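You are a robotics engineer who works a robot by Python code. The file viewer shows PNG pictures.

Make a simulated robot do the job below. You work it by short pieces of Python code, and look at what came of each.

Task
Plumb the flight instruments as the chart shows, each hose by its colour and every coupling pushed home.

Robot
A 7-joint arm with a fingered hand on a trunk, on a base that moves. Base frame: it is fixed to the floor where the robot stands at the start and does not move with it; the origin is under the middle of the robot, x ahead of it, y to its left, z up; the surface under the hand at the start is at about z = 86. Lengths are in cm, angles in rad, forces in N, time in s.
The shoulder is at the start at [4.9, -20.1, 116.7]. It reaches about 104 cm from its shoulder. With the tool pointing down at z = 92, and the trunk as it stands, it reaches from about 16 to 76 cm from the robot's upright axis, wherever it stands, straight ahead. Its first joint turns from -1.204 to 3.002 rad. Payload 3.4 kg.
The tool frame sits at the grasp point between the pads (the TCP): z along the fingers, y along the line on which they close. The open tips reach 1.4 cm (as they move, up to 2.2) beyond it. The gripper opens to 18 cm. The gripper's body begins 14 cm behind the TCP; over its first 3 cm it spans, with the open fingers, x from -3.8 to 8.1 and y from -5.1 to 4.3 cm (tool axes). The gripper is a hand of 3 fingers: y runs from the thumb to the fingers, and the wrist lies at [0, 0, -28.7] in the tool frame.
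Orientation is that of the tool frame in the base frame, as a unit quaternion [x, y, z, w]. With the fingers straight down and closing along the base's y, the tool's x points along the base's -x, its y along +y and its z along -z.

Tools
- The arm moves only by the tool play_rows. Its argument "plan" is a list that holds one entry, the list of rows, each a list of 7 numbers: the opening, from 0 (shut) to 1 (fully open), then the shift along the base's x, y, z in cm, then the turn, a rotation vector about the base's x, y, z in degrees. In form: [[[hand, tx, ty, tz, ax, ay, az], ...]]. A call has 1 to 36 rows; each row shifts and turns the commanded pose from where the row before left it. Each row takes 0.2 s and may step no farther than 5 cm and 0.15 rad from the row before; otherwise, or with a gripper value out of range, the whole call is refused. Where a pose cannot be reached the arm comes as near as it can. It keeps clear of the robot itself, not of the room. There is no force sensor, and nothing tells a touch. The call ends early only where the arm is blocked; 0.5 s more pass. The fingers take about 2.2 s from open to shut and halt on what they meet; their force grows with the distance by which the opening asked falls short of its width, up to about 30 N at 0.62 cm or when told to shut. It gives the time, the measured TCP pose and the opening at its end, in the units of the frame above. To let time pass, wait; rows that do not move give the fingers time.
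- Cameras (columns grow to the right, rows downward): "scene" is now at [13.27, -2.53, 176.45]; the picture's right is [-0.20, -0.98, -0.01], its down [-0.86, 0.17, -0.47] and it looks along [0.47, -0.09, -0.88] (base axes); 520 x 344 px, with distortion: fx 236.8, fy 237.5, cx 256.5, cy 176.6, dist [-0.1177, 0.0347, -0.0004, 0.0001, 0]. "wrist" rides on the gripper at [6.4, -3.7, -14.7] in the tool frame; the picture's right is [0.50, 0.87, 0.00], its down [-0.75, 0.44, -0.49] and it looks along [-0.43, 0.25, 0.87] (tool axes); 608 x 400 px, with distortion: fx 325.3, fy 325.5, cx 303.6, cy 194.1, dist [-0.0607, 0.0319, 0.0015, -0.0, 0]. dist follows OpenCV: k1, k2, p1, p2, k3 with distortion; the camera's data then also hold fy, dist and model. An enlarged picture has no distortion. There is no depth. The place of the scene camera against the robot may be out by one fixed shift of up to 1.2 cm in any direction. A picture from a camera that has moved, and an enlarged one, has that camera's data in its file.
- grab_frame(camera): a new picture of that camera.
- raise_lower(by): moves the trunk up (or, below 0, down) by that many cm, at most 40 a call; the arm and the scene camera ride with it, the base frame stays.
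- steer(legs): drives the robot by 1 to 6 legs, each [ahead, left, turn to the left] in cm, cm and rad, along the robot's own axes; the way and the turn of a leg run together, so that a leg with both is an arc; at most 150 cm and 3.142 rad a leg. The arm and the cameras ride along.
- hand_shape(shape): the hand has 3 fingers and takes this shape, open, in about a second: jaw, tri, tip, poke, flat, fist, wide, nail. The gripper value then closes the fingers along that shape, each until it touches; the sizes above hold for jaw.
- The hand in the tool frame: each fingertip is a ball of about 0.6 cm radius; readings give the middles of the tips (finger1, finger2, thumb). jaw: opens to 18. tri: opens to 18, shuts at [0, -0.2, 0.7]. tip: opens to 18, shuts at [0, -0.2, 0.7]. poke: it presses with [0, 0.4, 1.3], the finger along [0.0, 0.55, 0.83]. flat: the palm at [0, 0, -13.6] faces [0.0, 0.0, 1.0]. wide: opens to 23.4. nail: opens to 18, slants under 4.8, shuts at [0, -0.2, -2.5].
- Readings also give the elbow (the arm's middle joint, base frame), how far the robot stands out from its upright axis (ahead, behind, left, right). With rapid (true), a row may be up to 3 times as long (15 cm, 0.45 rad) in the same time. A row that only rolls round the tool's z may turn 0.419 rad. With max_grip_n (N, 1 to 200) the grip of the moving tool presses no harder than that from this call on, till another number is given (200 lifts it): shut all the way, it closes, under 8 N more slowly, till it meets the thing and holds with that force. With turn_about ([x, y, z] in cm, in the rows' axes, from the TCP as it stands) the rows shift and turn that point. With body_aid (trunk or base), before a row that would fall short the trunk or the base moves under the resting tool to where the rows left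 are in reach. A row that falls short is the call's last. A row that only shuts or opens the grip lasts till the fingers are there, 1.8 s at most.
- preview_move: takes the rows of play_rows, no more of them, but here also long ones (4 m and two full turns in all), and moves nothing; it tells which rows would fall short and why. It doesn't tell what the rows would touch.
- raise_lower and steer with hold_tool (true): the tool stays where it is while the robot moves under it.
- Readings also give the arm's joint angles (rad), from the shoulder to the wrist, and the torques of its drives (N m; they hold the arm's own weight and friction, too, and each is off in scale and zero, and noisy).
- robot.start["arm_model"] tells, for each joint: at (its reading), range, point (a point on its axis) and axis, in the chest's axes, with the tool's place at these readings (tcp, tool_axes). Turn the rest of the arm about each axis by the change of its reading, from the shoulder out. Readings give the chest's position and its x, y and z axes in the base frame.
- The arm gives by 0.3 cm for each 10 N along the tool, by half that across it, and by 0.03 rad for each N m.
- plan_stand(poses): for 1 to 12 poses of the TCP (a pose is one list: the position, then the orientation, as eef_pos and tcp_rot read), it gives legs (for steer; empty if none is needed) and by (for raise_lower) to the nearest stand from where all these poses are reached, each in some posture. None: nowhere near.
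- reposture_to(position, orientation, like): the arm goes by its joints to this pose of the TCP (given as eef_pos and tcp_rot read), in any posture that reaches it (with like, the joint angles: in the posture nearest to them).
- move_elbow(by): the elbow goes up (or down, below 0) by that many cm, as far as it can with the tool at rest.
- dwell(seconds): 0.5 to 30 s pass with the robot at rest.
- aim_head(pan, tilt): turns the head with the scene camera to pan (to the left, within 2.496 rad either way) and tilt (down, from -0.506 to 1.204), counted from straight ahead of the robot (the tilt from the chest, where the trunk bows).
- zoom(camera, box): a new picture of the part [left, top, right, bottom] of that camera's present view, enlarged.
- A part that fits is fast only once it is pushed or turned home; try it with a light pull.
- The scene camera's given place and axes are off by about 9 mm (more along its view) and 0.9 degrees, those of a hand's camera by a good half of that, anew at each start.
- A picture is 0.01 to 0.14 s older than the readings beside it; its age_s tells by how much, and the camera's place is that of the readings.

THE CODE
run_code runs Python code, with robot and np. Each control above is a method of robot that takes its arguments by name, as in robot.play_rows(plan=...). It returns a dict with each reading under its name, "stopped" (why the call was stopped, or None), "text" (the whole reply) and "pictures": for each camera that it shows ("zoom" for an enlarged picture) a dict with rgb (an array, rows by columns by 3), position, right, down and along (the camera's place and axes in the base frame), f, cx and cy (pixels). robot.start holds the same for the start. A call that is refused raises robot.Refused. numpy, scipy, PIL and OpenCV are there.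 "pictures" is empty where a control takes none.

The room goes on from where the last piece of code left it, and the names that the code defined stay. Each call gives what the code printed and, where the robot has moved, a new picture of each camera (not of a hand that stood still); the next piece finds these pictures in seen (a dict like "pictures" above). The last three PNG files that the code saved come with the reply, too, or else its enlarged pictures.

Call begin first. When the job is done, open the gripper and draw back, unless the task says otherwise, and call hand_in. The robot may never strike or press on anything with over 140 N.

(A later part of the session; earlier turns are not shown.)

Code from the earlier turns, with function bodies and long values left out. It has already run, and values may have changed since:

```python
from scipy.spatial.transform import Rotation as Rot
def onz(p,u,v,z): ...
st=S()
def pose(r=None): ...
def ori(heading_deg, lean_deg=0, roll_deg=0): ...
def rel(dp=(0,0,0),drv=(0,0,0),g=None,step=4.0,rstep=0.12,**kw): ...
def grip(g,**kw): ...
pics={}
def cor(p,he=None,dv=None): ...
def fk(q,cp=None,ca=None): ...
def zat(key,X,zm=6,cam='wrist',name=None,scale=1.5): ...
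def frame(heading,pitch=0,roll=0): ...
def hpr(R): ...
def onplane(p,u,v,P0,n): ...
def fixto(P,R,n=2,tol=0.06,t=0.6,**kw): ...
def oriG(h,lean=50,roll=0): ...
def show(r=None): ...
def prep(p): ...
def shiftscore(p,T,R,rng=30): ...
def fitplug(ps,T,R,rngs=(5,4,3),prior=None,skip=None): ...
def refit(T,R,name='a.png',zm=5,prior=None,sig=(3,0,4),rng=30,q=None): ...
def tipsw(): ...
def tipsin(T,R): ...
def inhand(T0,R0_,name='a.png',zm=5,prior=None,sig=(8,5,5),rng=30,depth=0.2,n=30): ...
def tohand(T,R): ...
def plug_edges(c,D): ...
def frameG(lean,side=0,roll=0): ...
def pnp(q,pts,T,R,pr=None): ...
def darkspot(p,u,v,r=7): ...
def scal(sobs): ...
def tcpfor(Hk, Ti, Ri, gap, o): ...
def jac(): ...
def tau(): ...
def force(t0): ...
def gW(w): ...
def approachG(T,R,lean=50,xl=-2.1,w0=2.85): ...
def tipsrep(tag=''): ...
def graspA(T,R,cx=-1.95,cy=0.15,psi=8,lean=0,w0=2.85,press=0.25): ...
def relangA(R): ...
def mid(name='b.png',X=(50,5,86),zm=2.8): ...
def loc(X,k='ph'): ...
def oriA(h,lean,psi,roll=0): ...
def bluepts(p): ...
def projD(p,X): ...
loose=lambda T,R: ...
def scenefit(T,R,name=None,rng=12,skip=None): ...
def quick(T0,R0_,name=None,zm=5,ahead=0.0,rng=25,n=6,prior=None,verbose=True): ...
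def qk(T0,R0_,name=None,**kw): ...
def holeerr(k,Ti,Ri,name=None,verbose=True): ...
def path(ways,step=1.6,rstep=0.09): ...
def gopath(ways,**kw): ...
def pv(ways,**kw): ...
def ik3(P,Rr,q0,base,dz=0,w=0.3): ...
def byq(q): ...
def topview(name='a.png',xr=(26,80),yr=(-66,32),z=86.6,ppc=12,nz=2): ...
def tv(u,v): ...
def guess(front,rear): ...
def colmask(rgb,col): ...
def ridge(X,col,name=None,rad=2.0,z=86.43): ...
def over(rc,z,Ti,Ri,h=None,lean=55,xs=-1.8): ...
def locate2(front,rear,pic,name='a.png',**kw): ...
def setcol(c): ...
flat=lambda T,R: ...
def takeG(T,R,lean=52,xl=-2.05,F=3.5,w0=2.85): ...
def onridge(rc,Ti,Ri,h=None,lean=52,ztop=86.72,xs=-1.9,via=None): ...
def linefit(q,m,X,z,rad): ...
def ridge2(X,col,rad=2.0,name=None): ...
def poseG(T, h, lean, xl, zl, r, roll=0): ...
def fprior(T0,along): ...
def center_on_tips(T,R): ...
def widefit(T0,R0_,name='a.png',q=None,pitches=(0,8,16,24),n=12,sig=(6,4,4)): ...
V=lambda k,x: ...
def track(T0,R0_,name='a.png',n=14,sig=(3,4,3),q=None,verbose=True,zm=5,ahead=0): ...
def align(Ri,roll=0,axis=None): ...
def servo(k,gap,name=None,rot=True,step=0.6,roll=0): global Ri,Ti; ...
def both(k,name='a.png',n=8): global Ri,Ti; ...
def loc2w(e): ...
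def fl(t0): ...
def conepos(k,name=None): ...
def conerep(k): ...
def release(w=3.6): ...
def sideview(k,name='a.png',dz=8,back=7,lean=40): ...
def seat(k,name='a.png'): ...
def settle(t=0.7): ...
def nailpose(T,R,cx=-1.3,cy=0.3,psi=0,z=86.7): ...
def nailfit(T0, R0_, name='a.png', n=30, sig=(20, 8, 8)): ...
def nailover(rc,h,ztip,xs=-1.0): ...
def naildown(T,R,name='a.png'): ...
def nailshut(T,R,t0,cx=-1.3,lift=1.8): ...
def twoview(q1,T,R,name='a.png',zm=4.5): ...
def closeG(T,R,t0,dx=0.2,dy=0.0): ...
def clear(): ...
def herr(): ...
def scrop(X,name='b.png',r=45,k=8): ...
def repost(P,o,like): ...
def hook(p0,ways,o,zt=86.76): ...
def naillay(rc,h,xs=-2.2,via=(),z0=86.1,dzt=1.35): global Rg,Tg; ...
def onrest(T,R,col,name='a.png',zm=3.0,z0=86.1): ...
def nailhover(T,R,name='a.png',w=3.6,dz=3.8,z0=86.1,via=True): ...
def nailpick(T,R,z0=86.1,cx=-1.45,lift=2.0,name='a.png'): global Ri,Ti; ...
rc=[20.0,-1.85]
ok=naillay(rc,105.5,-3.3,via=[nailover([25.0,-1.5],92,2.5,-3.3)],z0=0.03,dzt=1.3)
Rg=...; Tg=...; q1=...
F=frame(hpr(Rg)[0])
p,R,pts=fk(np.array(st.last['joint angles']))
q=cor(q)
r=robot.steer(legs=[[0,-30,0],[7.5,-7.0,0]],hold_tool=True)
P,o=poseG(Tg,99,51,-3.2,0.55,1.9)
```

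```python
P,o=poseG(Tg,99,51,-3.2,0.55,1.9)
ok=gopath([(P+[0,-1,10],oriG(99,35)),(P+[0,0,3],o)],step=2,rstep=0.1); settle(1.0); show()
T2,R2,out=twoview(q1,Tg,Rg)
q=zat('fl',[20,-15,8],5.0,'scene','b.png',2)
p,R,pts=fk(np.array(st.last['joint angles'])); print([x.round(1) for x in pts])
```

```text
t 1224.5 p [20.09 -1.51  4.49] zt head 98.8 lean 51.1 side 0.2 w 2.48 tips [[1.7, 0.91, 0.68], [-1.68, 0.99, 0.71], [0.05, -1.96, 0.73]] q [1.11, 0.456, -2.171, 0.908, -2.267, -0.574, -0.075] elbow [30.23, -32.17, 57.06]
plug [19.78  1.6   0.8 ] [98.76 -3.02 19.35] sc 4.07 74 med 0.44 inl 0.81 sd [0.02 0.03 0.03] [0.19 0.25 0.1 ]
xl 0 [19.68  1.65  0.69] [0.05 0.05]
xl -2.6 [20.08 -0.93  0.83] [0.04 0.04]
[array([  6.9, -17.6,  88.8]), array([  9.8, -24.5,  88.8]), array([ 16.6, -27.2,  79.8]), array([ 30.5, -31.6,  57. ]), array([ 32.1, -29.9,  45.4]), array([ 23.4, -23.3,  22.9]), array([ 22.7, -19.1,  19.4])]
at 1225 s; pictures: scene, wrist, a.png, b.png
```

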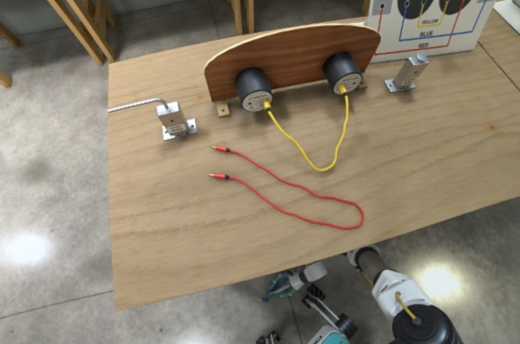

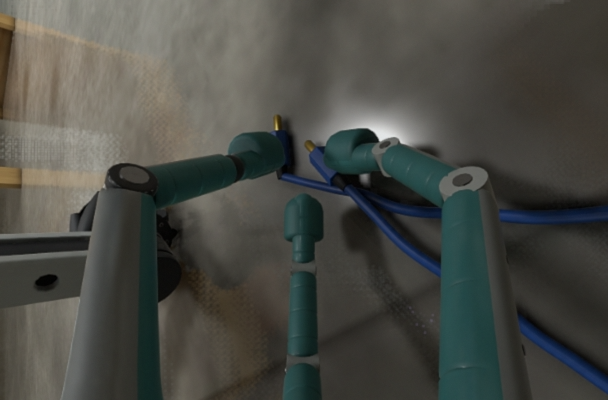

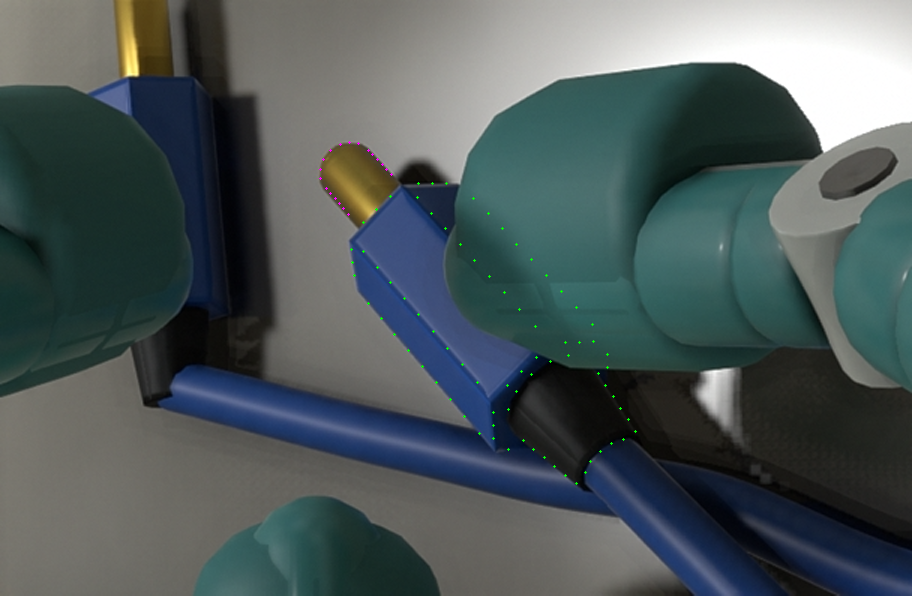

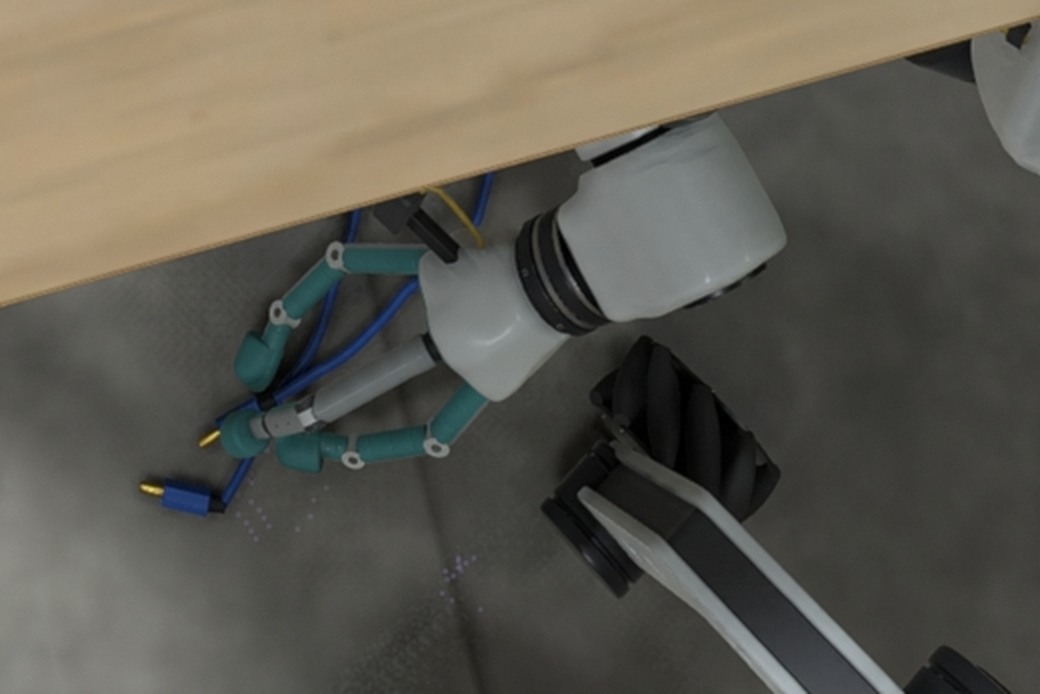

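```python
Tg,Rg=np.array([19.72,1.62,0.76]),R2; h=hpr(Rg)[0]; F=frame(h)
pr=lambda z:(lambda T,R:np.array([(T[2]-z)/0.15]))
P,o=poseG(Tg,h,51,-3.5,0.62,1.9)
fixto(P+[0,0,1.5],o,2,step=0.8); t0=tau(); print(tipsin(Tg,F))
fixto(P+[0,0,0.5],o,1,step=0.4); print(tipsin(Tg,F),force(t0))
rel([0,0,0.66-tipsw()[:2,2].mean()],step=0.25); settle(); print(tipsw()[:,2],force(t0))
for i in range(2):
    rel(F[:,0]*0.55,step=0.2); settle(); print(tipsw()[:,2],force(t0))
    Tg,Rg=refit(Tg,Rg,'ab'[i]+'.png',4.5,sig=(6,4,4),rng=50,prior=pr(0.85)); print(tipsin(Tg,F))
```

```text
[[-3.48, -1.76, 1.55], [-3.53, 1.62, 1.46], [-1.65, -0.09, 3.75]]
[[-3.52, -1.92, 0.48], [-3.54, 1.46, 0.41], [-1.68, -0.28, 2.69]] [ 0.57 -0.31  0.51]
[0.71 0.72 2.92] [ 0.6  -0.79  1.83]
[0.75 0.75 2.96] [ 0.83 -4.36  5.61]
plug [19.82  1.85  0.76] [98.63 -6.22 -1.23] sc 3.69 68 med 0.57 inl 0.78 sd [0.02 0.02 0.03] [0.15 0.29 0.1 ]
[[-3.29, -1.66, -0.0], [-3.22, 1.67, -0.01], [-1.46, -0.06, 2.2]]
[0.6  0.6  2.93] [ 0.63 -5.28  6.89]
plug [19.68  2.07  0.67] [100.02  -4.89  -1.12] sc 3.97 70 med 0.29 inl 0.89 sd [0.01 0.02 0.02] [0.14 0.27 0.08]
[[-3.07, -1.85, -0.07], [-3.07, 1.5, -0.08], [-1.2, -0.27, 2.25]]
at 1237 s; pictures: scene, wrist, a.png, b.png
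```

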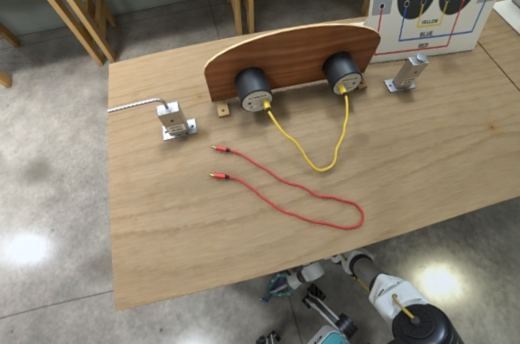

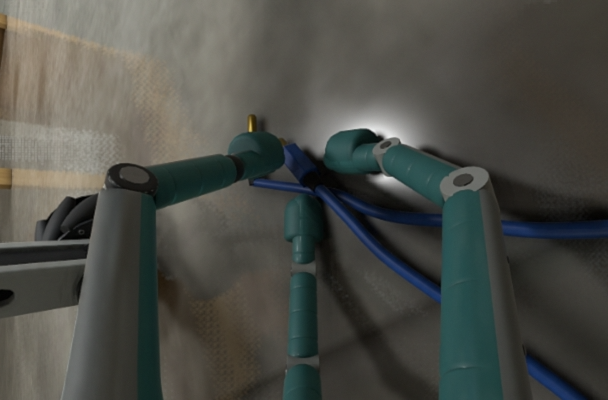

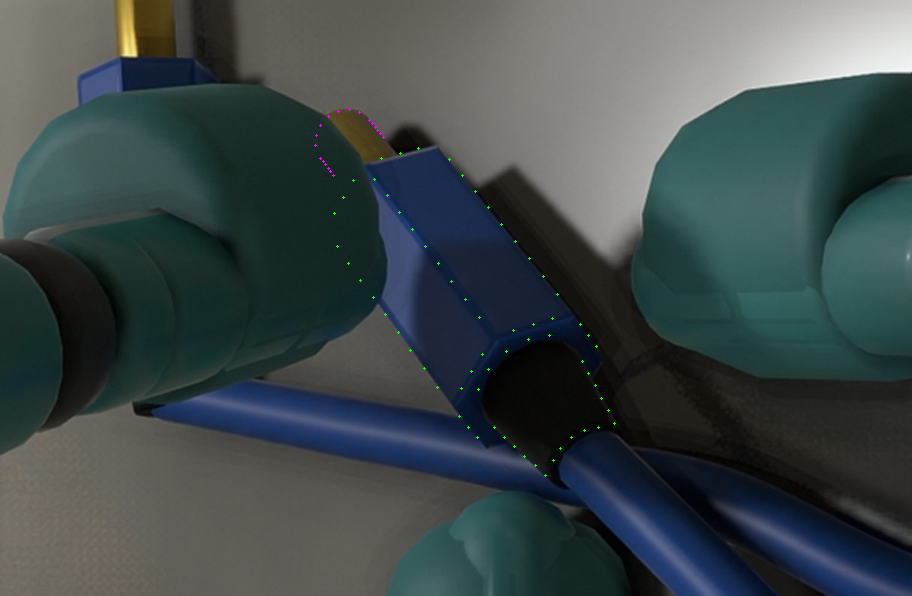

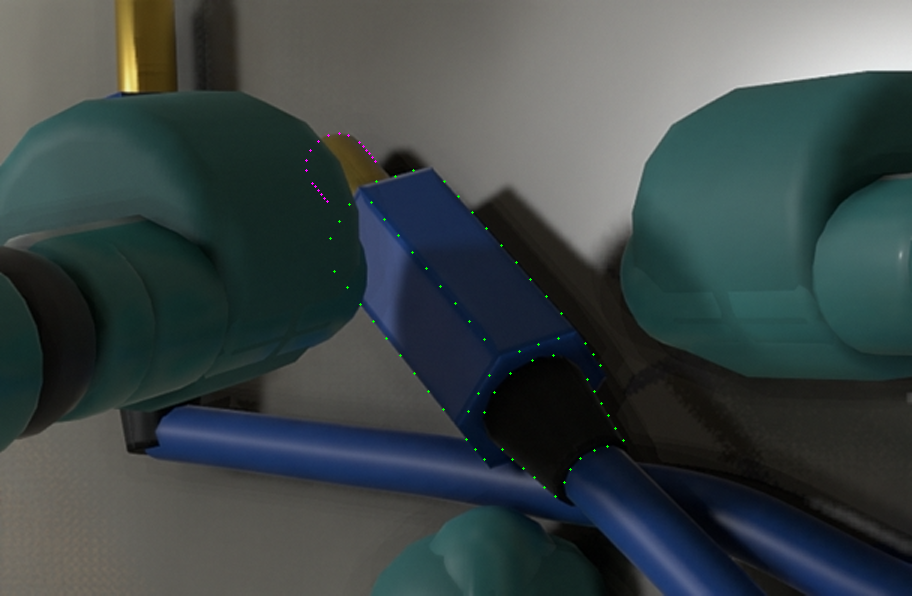

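```python
rel(F@np.array([-0.1,0.1,0.1]),step=0.2); settle(0.5); print(force(t0),tipsin(Tg,F))
rel([0,0,-0.15],g=gW(1.9),max_grip_n=5); rel(); settle(0.5); print(st.last['grip_width'],tipsin(Tg,F),force(t0))
rel([0,0,-0.15],g=gW(1.2)); rel(); settle(0.5); print(st.last['grip_width'],tipsin(Tg,F),force(t0))
grip(0.0); settle(0.6); print(st.last['grip_width'],tipsin(Tg,F),force(t0))
p=zat('g',Tg-Rg[:,0]*2.0,4.5,'wrist','b.png')
rel([0,0,1.5],step=0.4); settle(0.5); print(st.last['grip_width']); grip(0.0,max_grip_n=8); settle(2.0); print(st.last['grip_width'],st.last['fingertips'])
p=zat('g',pose()[0]+pose()[1].apply([0,0,1.5]),4.0,'wrist','a.png'); scrop(pose()[0],'c.png',r=60,k=6)
```

```text
[ 1.4  -1.91  3.42] [[-2.97, -1.96, 0.01], [-2.95, 1.55, 0.04], [-1.1, -0.22, 2.38]]
1.9 [[-2.82, -1.51, 0.05], [-2.89, 1.38, -0.06], [-1.37, -0.04, 1.85]] [ 0.76 -0.81  1.49]
1.24 [[-2.76, -1.13, 0.17], [-2.73, 0.71, 0.08], [-1.79, -0.24, 1.49]] [ 0.55 -1.92  1.71]
1.32 [[-2.82, -0.93, 0.19], [-2.83, 0.91, 0.16], [-1.89, 0.04, 1.37]] [ 0.94 -1.27  1.98]
1.32
0.78 [[0.83, 0.35, 0.72], [-0.92, 0.33, 0.72], [-0.01, -0.61, 0.68]]
at 1247 s; pictures: scene, wrist, b.png, a.png, c.png
```

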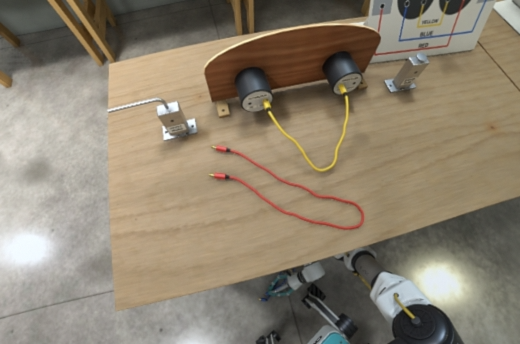

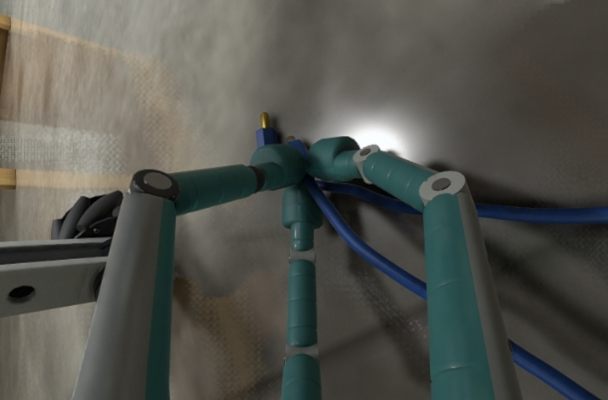

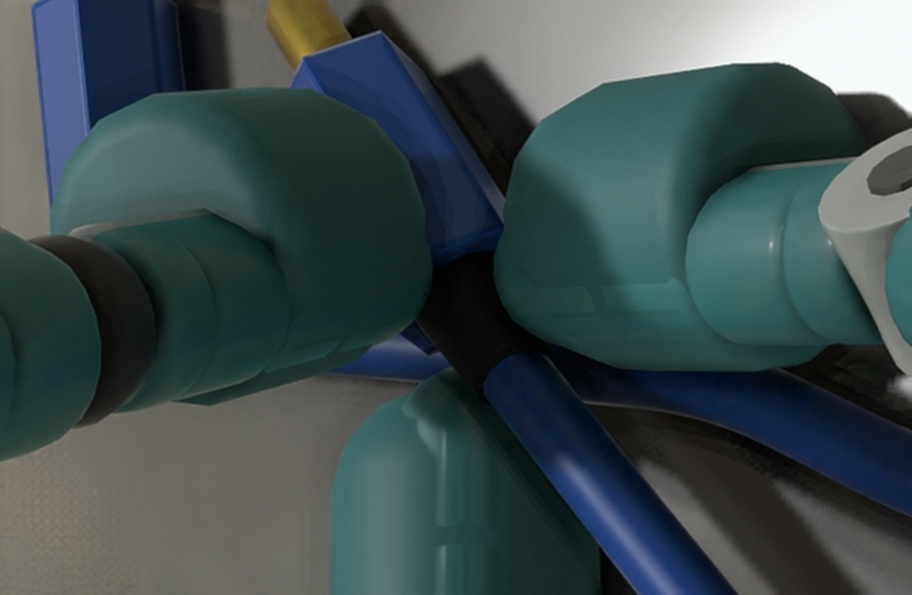

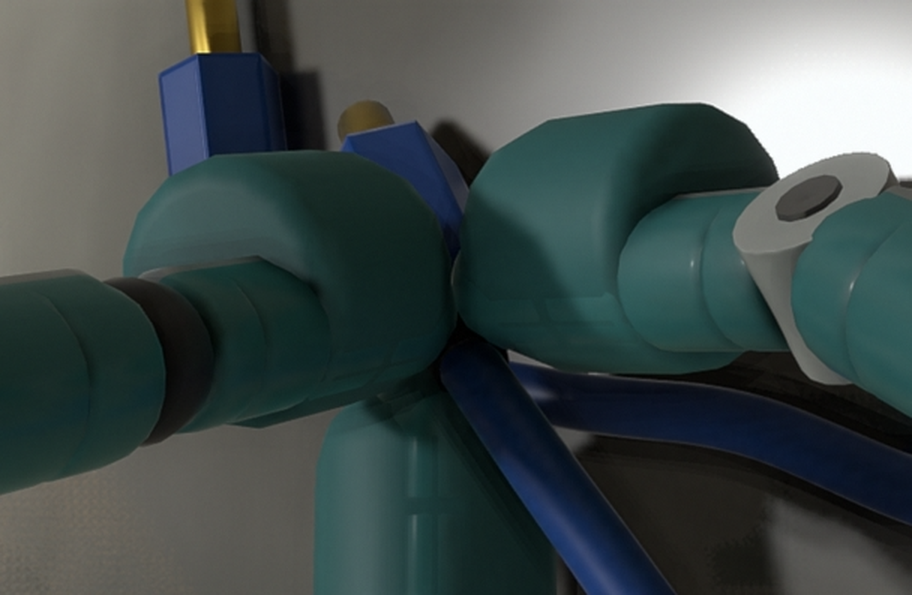

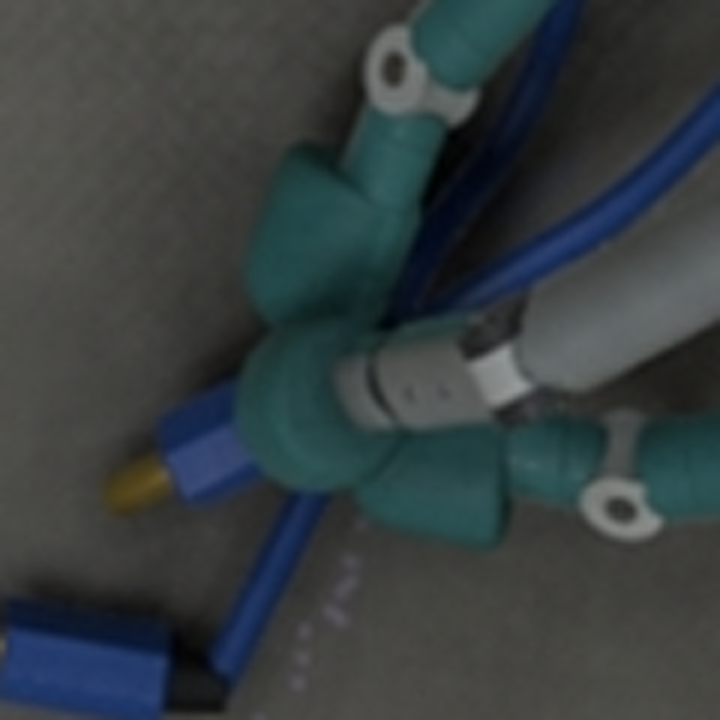

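```python
for i in range(4):
    rel([0,0,0.5],step=0.5); settle(1.5); print(st.last['t'],st.last['grip_width'],st.last['fingertips'])
p=zat('g',pose()[0]+pose()[1].apply([0,0,1.5]),4.0,'wrist','a.png'); scrop(pose()[0],'c.png',r=60,k=6)
```

```text
1249.6 0.78 [[0.83, 0.35, 0.72], [-0.92, 0.33, 0.72], [-0.01, -0.61, 0.68]]
1251.7 0.78 [[0.83, 0.35, 0.72], [-0.92, 0.33, 0.72], [-0.01, -0.61, 0.68]]
1253.9 0.78 [[0.83, 0.35, 0.72], [-0.92, 0.33, 0.72], [-0.01, -0.61, 0.68]]
1256.1 0.78 [[0.83, 0.35, 0.72], [-0.92, 0.33, 0.72], [-0.01, -0.61, 0.68]]
at 1256 s; pictures: scene, wrist, a.png, c.png
```

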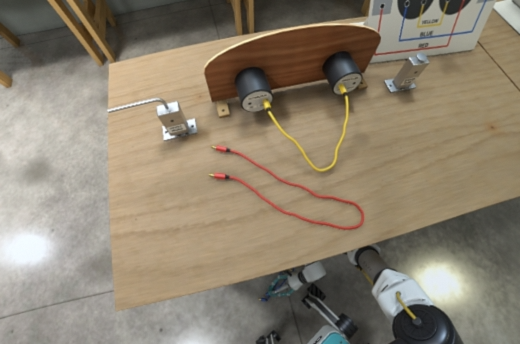

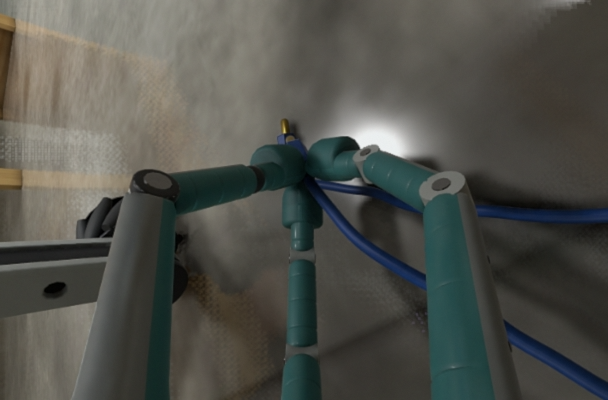

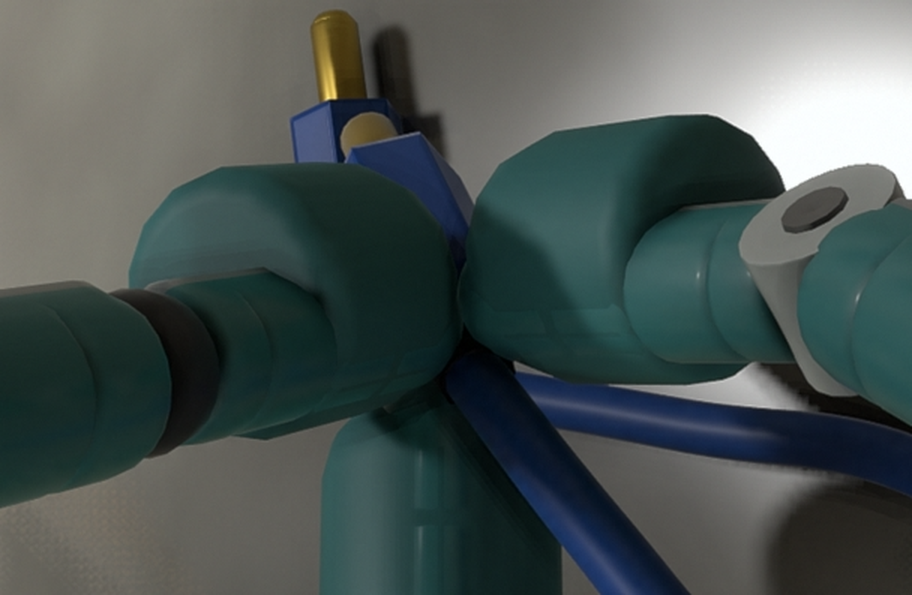

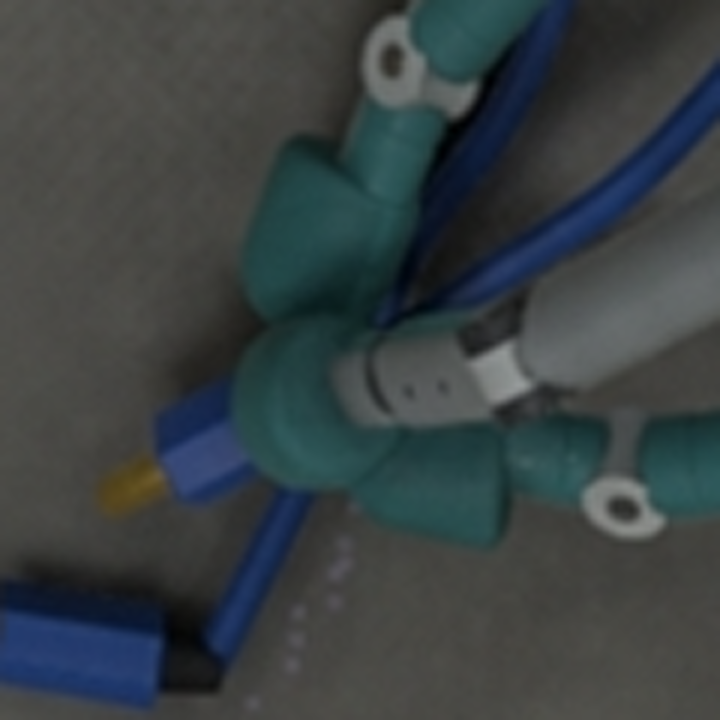

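```python
rel([0,0,2],step=1.0)
r=robot.steer(legs=[[-25.7,11.1,0]]); st.last=r; print(r['stopped'],r['robot x, y, heading']); settle(2.0); show()
r=robot.raise_lower(by=27); st.last=r; print(r['stopped']); settle(1.0); show(); print(st.last['trunk travel left (down, up)'])
st.last=robot.aim_head(pan=-0.75,tilt=1.2); settle()
q=zat('fl',pose()[0]*[1,1,0.5]+[8,-5,0],2.5,'scene','a.png',2)
```

```text
None [-43.07, -13.07, 0.4]
t 1260.9 p [-7.87 -0.78  7.15] zt head 98.7 lean 51.2 side 0.0 w 0.74 tips [[0.83, 0.35, 0.72], [-0.88, 0.35, 0.63], [-0.01, -0.61, 0.68]] q [1.152, 0.524, -2.149, 1.058, -2.232, -0.503, -0.154] elbow [3.92, -34.08, 58.55]
None
t 1265.8 p [-7.93 -0.79 34.3 ] zt head 98.4 lean 51.2 side -0.3 w 0.74 tips [[0.83, 0.35, 0.72], [-0.96, 0.41, 0.64], [-0.01, -0.61, 0.68]] q [0.843, 0.335, -2.334, 0.777, -2.311, -0.611, 0.246] elbow [-4.89, -30.6, 87.49]
[-27.4, 26.9]
at 1268 s; pictures: scene, wrist, a.png
```

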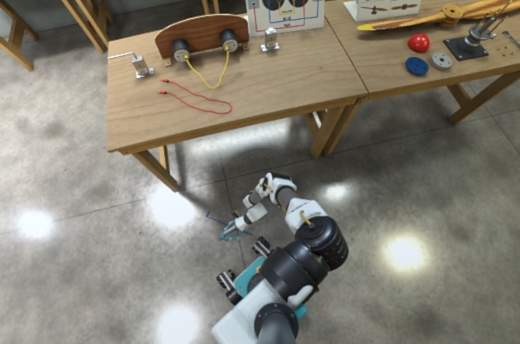

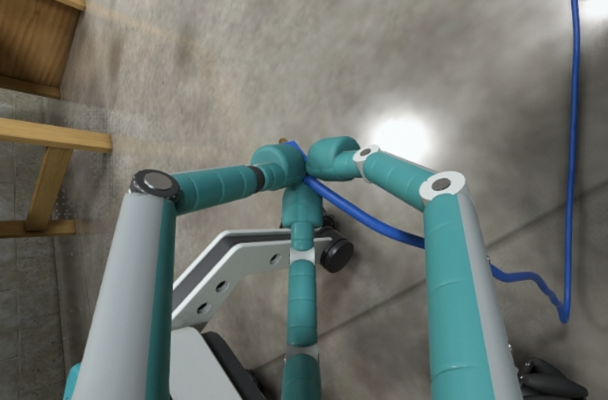

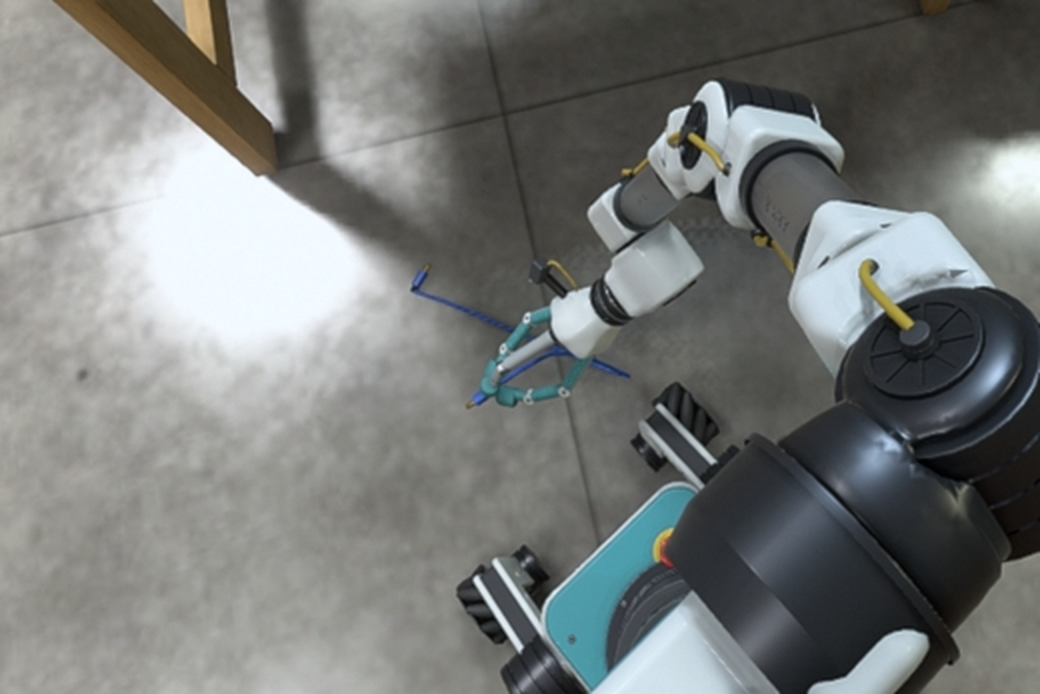

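```python
q0=np.array(st.last['joint angles']); base=st.last['robot x, y, heading']; print(q0,base)
def jpath(q0,q1,n=8):
    for s in np.linspace(0,1,n+1):
        q=q0+(q1-q0)*s; p,R,pts=fk(q); print('  ',q.round(2),'tcp',p.round(0),'z',R.as_matrix()[:,2].round(1),'elbow',pts[3].round(0),'wrist',pts[5].round(0))
for P,o,like in (([10,-25,110],oriG(70,60),[-0.4,0.9,1.3,1.8,-1.5,1.3,-0.5]),):
    q1,e,m,E=ik3(np.array(P,float),o,np.array(like),base); print(q1,e,m); jpath(q0,q1)
print(pv([([0,0,70],oriG(90,60)),([10,0,110],oriG(60,75))],step=4,rstep=0.12))
```

```text
[ 0.84  0.34 -2.33  0.78 -2.31 -0.61  0.25] [-43.07, -13.04, 0.4]
[-0.33  1.09  0.94  2.07 -1.16  1.3  -0.59] 0.0 0.44
   [ 0.84  0.34 -2.33  0.78 -2.31 -0.61  0.25] tcp [-8. -1. 34.] z [-0.1  0.8 -0.6] elbow [ -5. -30.  88.] wrist [ -5. -23.  53.]
   [ 0.7   0.43 -1.92  0.94 -2.17 -0.37  0.14] tcp [-7.  5. 36.] z [ 0.1  0.8 -0.6] elbow [ -8. -34.  86.] wrist [-10. -18.  54.]
   [ 0.55  0.52 -1.51  1.1  -2.02 -0.13  0.04] tcp [-2.  6. 40.] z [ 0.2  0.7 -0.6] elbow [-10. -39.  85.] wrist [ -8. -15.  59.]
   [ 0.4   0.62 -1.11  1.26 -1.88  0.11 -0.07] tcp [ 7.  4. 47.] z [ 0.3  0.7 -0.7] elbow [-13. -44.  85.] wrist [ -2. -16.  66.]
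   [ 0.26  0.71 -0.7   1.42 -1.74  0.35 -0.17] tcp [15. -2. 56.] z [ 0.3  0.7 -0.6] elbow [-15. -49.  87.] wrist [  5. -22.  74.]
   [ 0.11  0.81 -0.29  1.59 -1.59  0.58 -0.28] tcp [ 22. -10.  69.] z [ 0.4  0.7 -0.5] elbow [-17. -53.  89.] wrist [ 10. -31.  85.]
   [-0.04  0.9   0.12  1.75 -1.45  0.82 -0.38] tcp [ 23. -18.  84.] z [ 0.4  0.8 -0.5] elbow [-19. -58.  93.] wrist [ 11. -40.  98.]
   [-0.18  0.99  0.53  1.91 -1.31  1.06 -0.49] tcp [ 19. -23.  99.] z [ 0.4  0.8 -0.4] elbow [-21. -61.  97.] wrist [  8. -46. 111.]
   [-0.33  1.09  0.94  2.07 -1.16  1.3  -0.59] tcp [ 10. -25. 109.] z [ 0.3  0.8 -0.5] elbow [-22. -64. 102.] wrist [  1. -48. 124.]
(21, 'every row is in reach')
at 1268 s; pictures: scene, wrist
```

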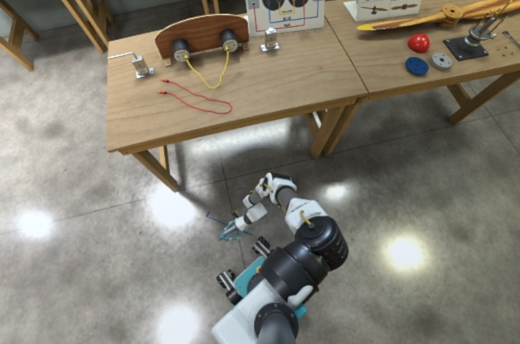

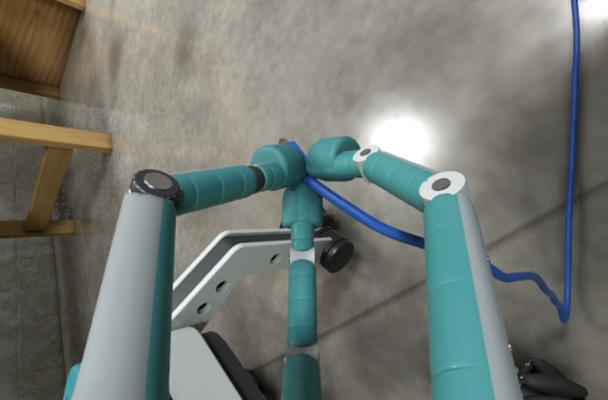

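```python
r=robot.steer(legs=[[-14,6,0]]); st.last=r; settle(2.0); print(st.last['robot x, y, heading'])
q0=np.array(st.last['joint angles'])
def toq(q):
    p,R,pts=fk(np.array(q,float))
    r=robot.reposture_to(position=list(map(float,p)),orientation=list(map(float,R.as_quat())),like=list(map(float,q))); st.last=r; settle(1.0); print(p.round(0),st.last['joint angles'],r['stopped'],'w',st.last['grip_width'])
for s in (0.25,0.55,0.8,1.0):
    toq(q0+(q1-q0)*s)
    if st.last['grip_width']<0.4: break
settle(2); show(); q=zat('fl',pose()[0]*[1,1,0.75],2.0,'scene','a.png',2)
```

```text
[-58.26, -13.24, 0.388]
[-17.   7.  40.] [0.539, 0.518, -1.506, 1.101, -1.967, -0.127, -0.026] None w 0.54
[ 3. -5. 61.] [0.215, 0.761, -0.565, 1.501, -1.709, 0.426, -0.164] None w 0.56
[  7. -20.  90.] [-0.096, 0.958, 0.274, 1.833, -1.398, 0.899, -0.393] None w 0.38
t 1285.6 p [  7.4  -20.23  90.14] zt head 63.2 lean 62.9 side 23.7 w 0.27 tips [[0.72, 0.04, 0.7], [-0.82, 0.6, 0.66], [0.07, -0.42, 0.55]] q [-0.096, 0.96, 0.274, 1.833, -1.398, 0.899, -0.393] elbow [-34.82, -59.87, 94.81]
at 1287 s; pictures: scene, wrist, a.png
```

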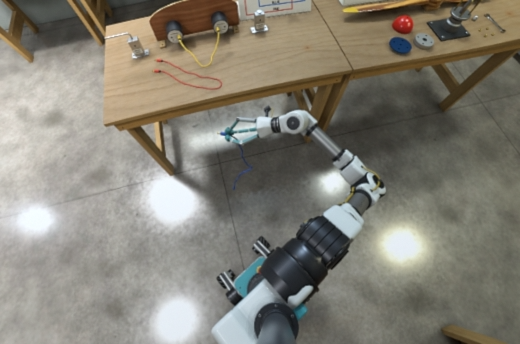

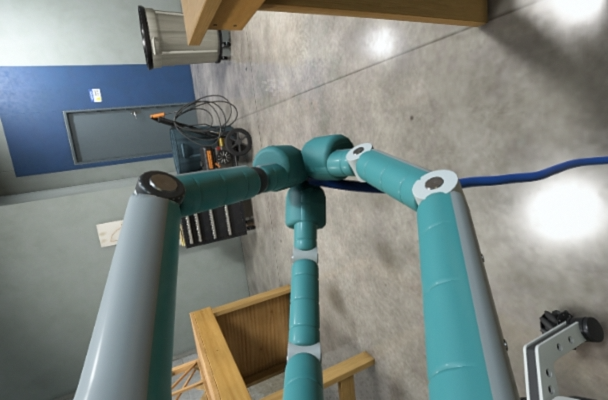

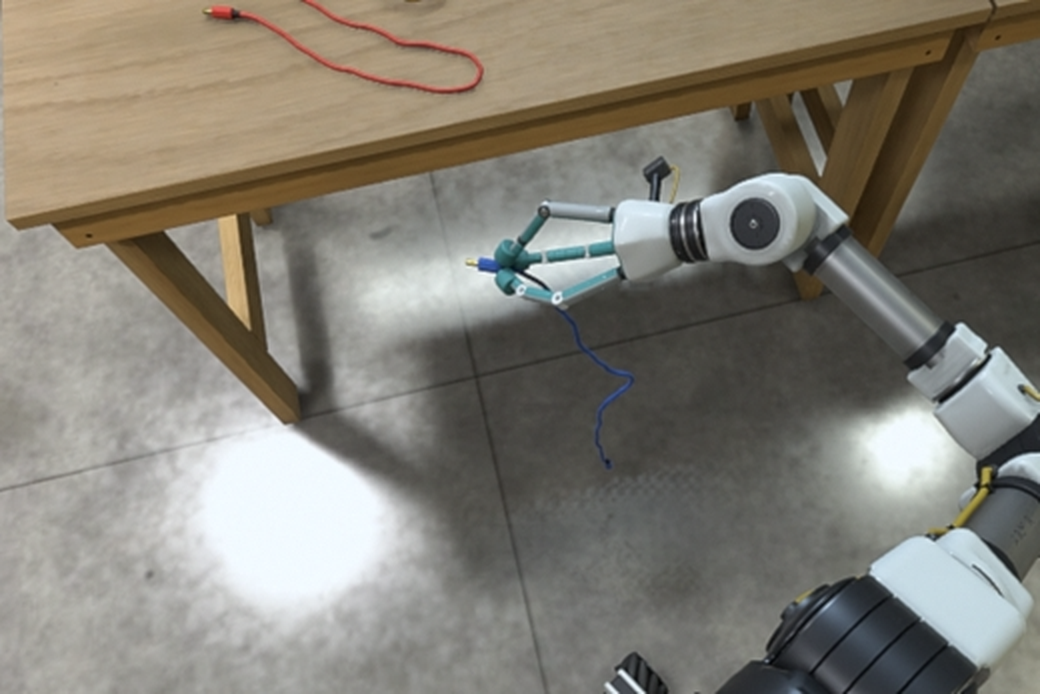

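```python
p=zat('g',pose()[0]+pose()[1].apply([0,0.3,0.3]),4.0,'wrist','a.png'); scrop(pose()[0],'b.png',r=60,k=6); print(st.last['fingertips'],st.last['grip_width'])
```

```text
[[0.72, 0.04, 0.7], [-0.82, 0.6, 0.66], [0.07, -0.42, 0.55]] 0.27
at 1293 s; pictures: a.png, b.png
```

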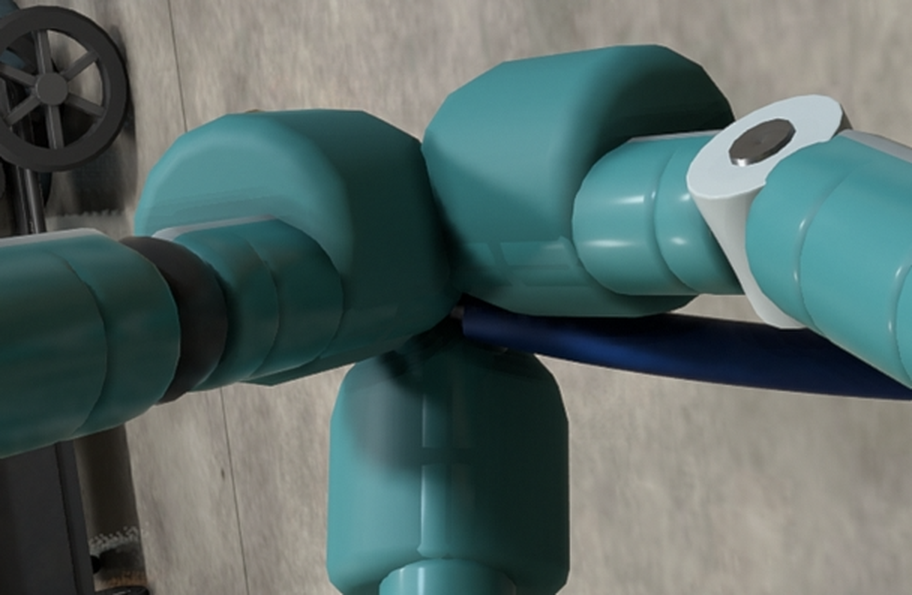

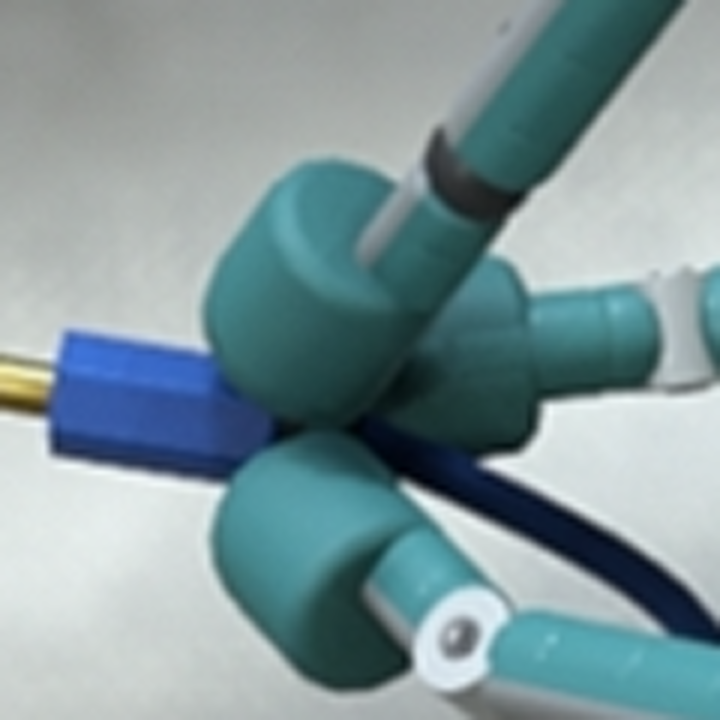

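```python
def ws(): print('w',st.last['grip_width'],st.last['fingertips'],pose()[0],st.last['joint angles'],st.last['elbow'])
ok=gopath([([7,-20,100],oriG(62,85)),([7,-20,115],oriG(60,105))],step=1.5,rstep=0.05); settle(1.0); ws()
r=robot.raise_lower(by=24); st.last=r; print(r['stopped']); settle(1.0); ws()
print(pv([([10,-15,160],oriG(55,105))],step=2))
st.last=robot.aim_head(pan=-0.5,tilt=1.0); settle()
scrop(pose()[0],'b.png',r=100,k=4)
```

```text
w 0.25 [[0.67, -0.08, 0.62], [-0.82, 0.6, 0.66], [0.02, -0.29, 0.59]] [  6.79 -19.94 114.93] [0.105, 0.597, 0.459, 1.96, -1.14, 0.798, -1.014] [-34.61, -49.65, 85.12]
None
w 0.25 [[0.67, -0.08, 0.62], [-0.82, 0.6, 0.66], [0.02, -0.29, 0.59]] [  6.83 -20.02 139.15] [0.066, 0.635, 0.367, 1.888, -1.108, 0.745, -1.07] [-34.89, -50.81, 110.54]
(11, 'every row is in reach')
at 1312 s; pictures: scene, wrist, b.png
```

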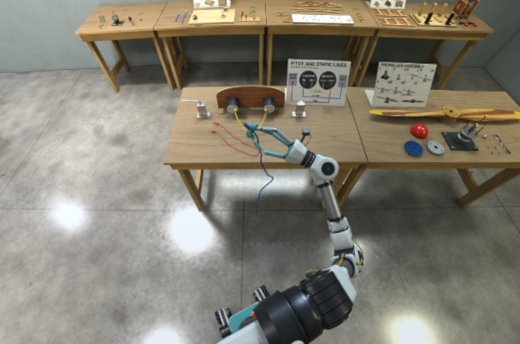

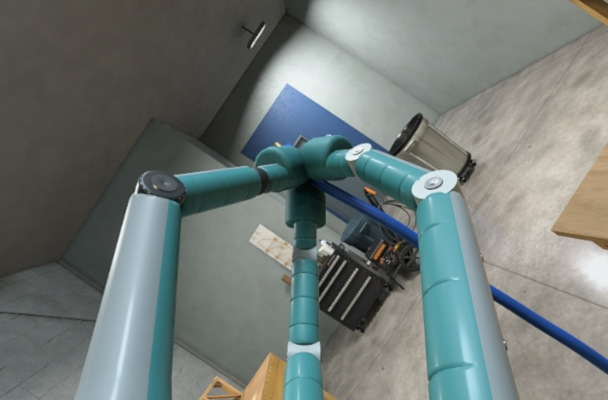

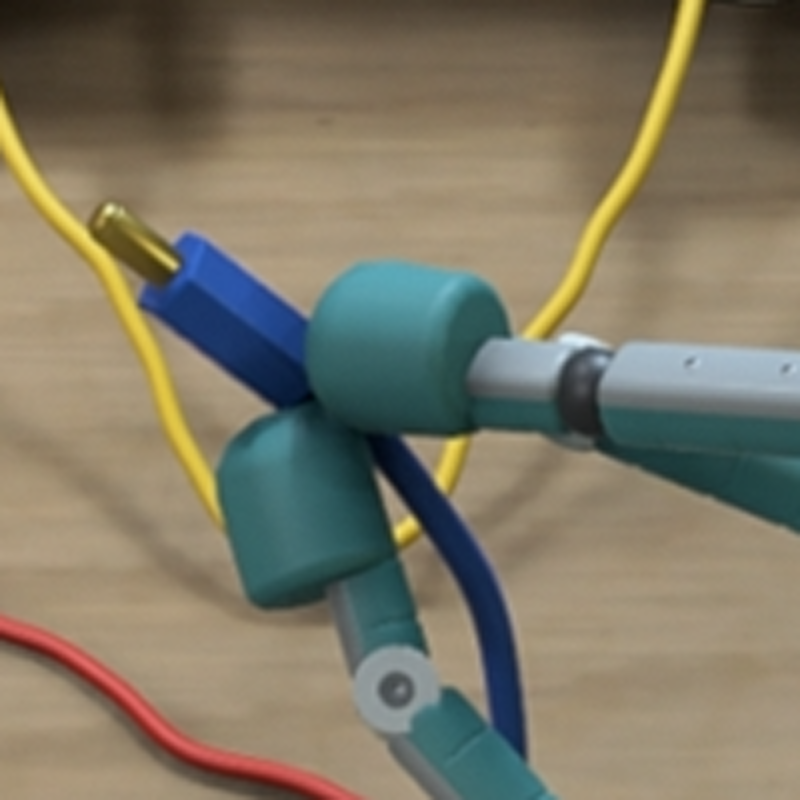

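```python
ok=gopath([([2,-18,168],oriG(50,108))],step=2,rstep=0.05); settle(3.0); ws()
q=cor(zat('fl',pose()[0]-[0,0,42],2.2,'scene','a.png',2)); print(q['position'])
```

```text
w 0.21 [[0.67, -0.08, 0.62], [-0.77, 0.51, 0.67], [0.02, -0.29, 0.59]] [  1.9  -17.89 167.97] [0.211, 1.573, 0.394, 2.044, -1.573, 0.227, 0.272] [-31.72, -65.64, 142.51]
[-51.38 -16.18 199.89]
at 1320 s; pictures: scene, wrist, a.png
```

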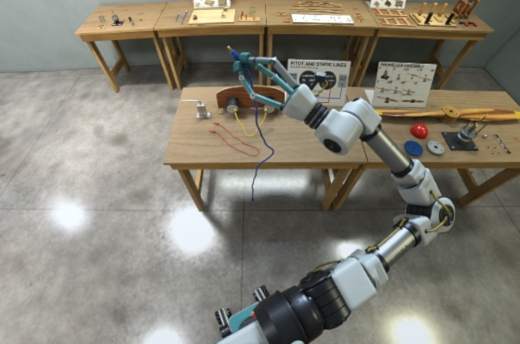

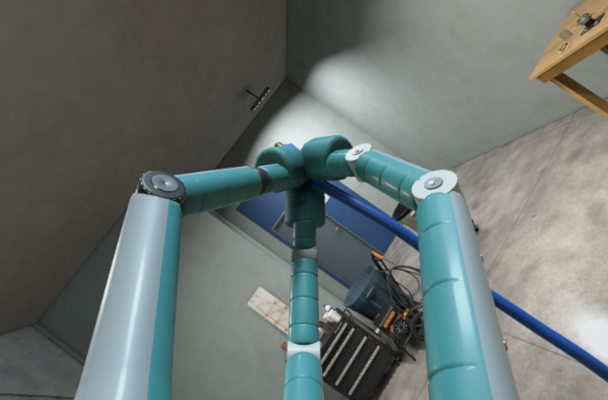

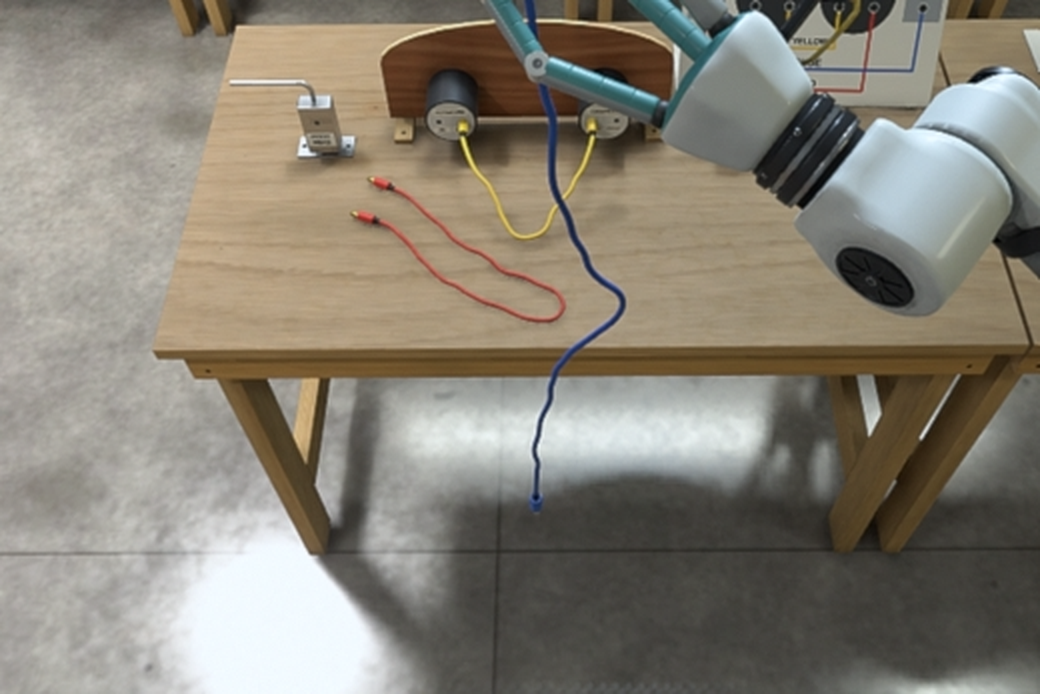

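```python
for x in (-4,-1,2): print(onplane(q,537/2,513/2,np.array([x,0,0.]),np.array([1.,0,0])).round(1),onplane(q,623/2,300/2,np.array([x,0,0.]),np.array([1.,0,0])).round(1))
def steerto(x,y,hd,**kw):
    bx,by,bh=st.last['robot x, y, heading']; d=Rot.from_euler('z',-bh).apply([x-bx,y-by,0])
    legs=[[float(d[0]),float(d[1]),0.0]]+([[0,0,float(hd-bh)]] if abs(hd-bh)>0.03 else [])
    r=robot.steer(legs=legs,**kw); st.last=r; settle(3.0); print(r['stopped'],st.last['robot x, y, heading'])
ok=gopath([([0,-32,172],oriG(20,108))],step=2,rstep=0.05); settle(2.0); ws()
q=cor(zat('fl',pose()[0]-[0,0,42],2.0,'scene','a.png',2))
```

```text
[ -4.  -18.2 104.7] [ -4.  -25.6 139.9]
[ -1.  -18.4  98.7] [ -1.  -26.2 136.1]
[  2.  -18.5  92.6] [  2.  -26.8 132.3]
w 0.1 [[0.72, 0.07, 0.64], [-0.78, 0.48, 0.86], [0.02, -0.29, 0.59]] [  0.21 -32.06 172.05] [0.379, 1.422, 0.738, 2.227, -2.154, 1.023, 0.681] [-30.99, -64.8, 138.02]
at 1327 s; pictures: scene, wrist, a.png
```

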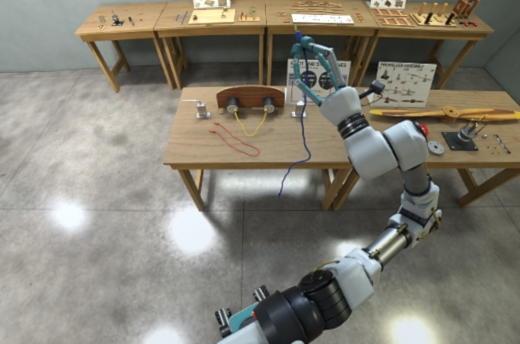

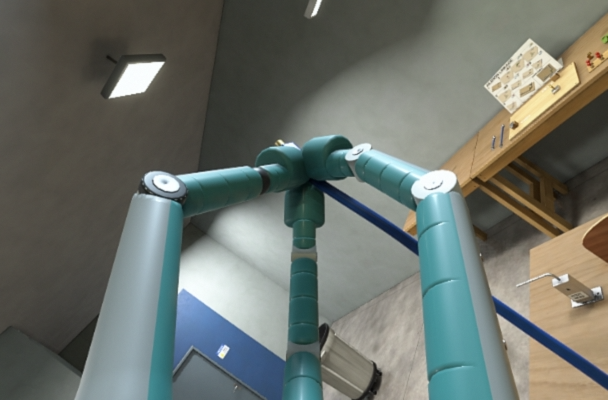

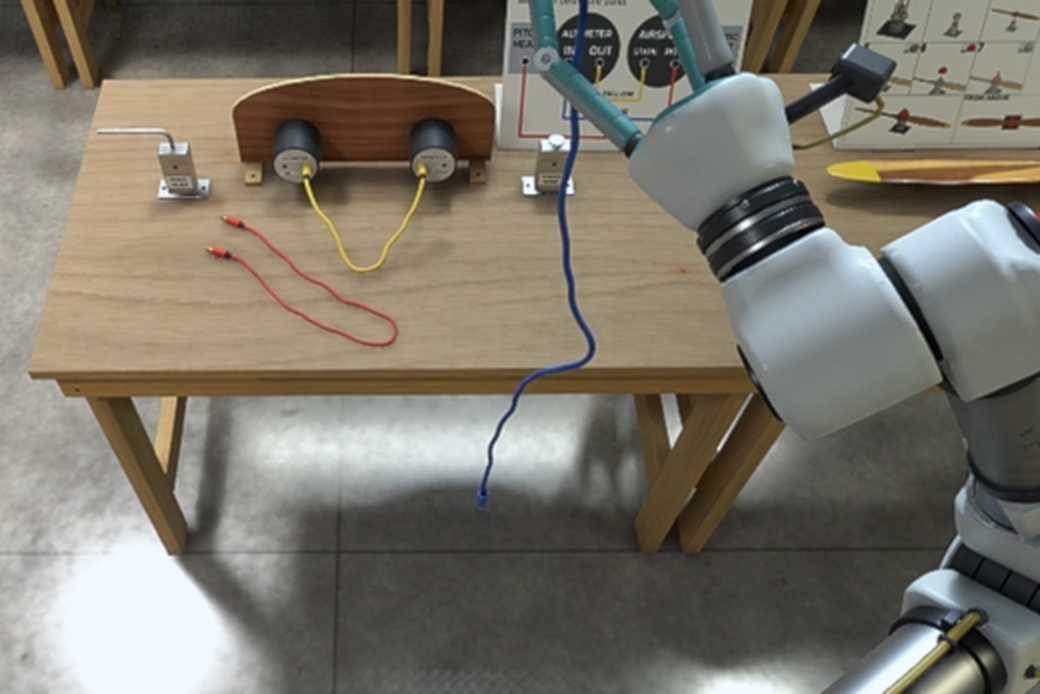

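```python
steerto(-9.5,-1,0.39); ws()
ok=gopath([([57,-42,166],oriG(-15,104))],step=2,rstep=0.05); settle(1.5); ws()
st.last=robot.aim_head(pan=-0.95,tilt=1.0); settle()
q=cor(zat('fl',[52,-42,100],2.2,'scene','a.png',2))
```

```text
None [-9.36, -0.16, 0.401]
w 0.03 [[0.45, -0.01, 0.62], [-0.52, 0.42, 0.74], [-0.02, -0.19, 0.47]] [ 49.33 -19.16 172.08] [0.38, 1.424, 0.738, 2.225, -2.152, 1.023, 0.681] [18.42, -52.46, 138.0]
w 0.03 [[0.45, -0.01, 0.62], [-0.52, 0.42, 0.74], [-0.02, -0.19, 0.47]] [ 57.07 -42.1  165.87] [0.26, 1.176, 0.899, 2.159, -2.63, 1.272, 0.412] [19.23, -49.75, 128.73]
at 1341 s; pictures: scene, wrist, a.png
```

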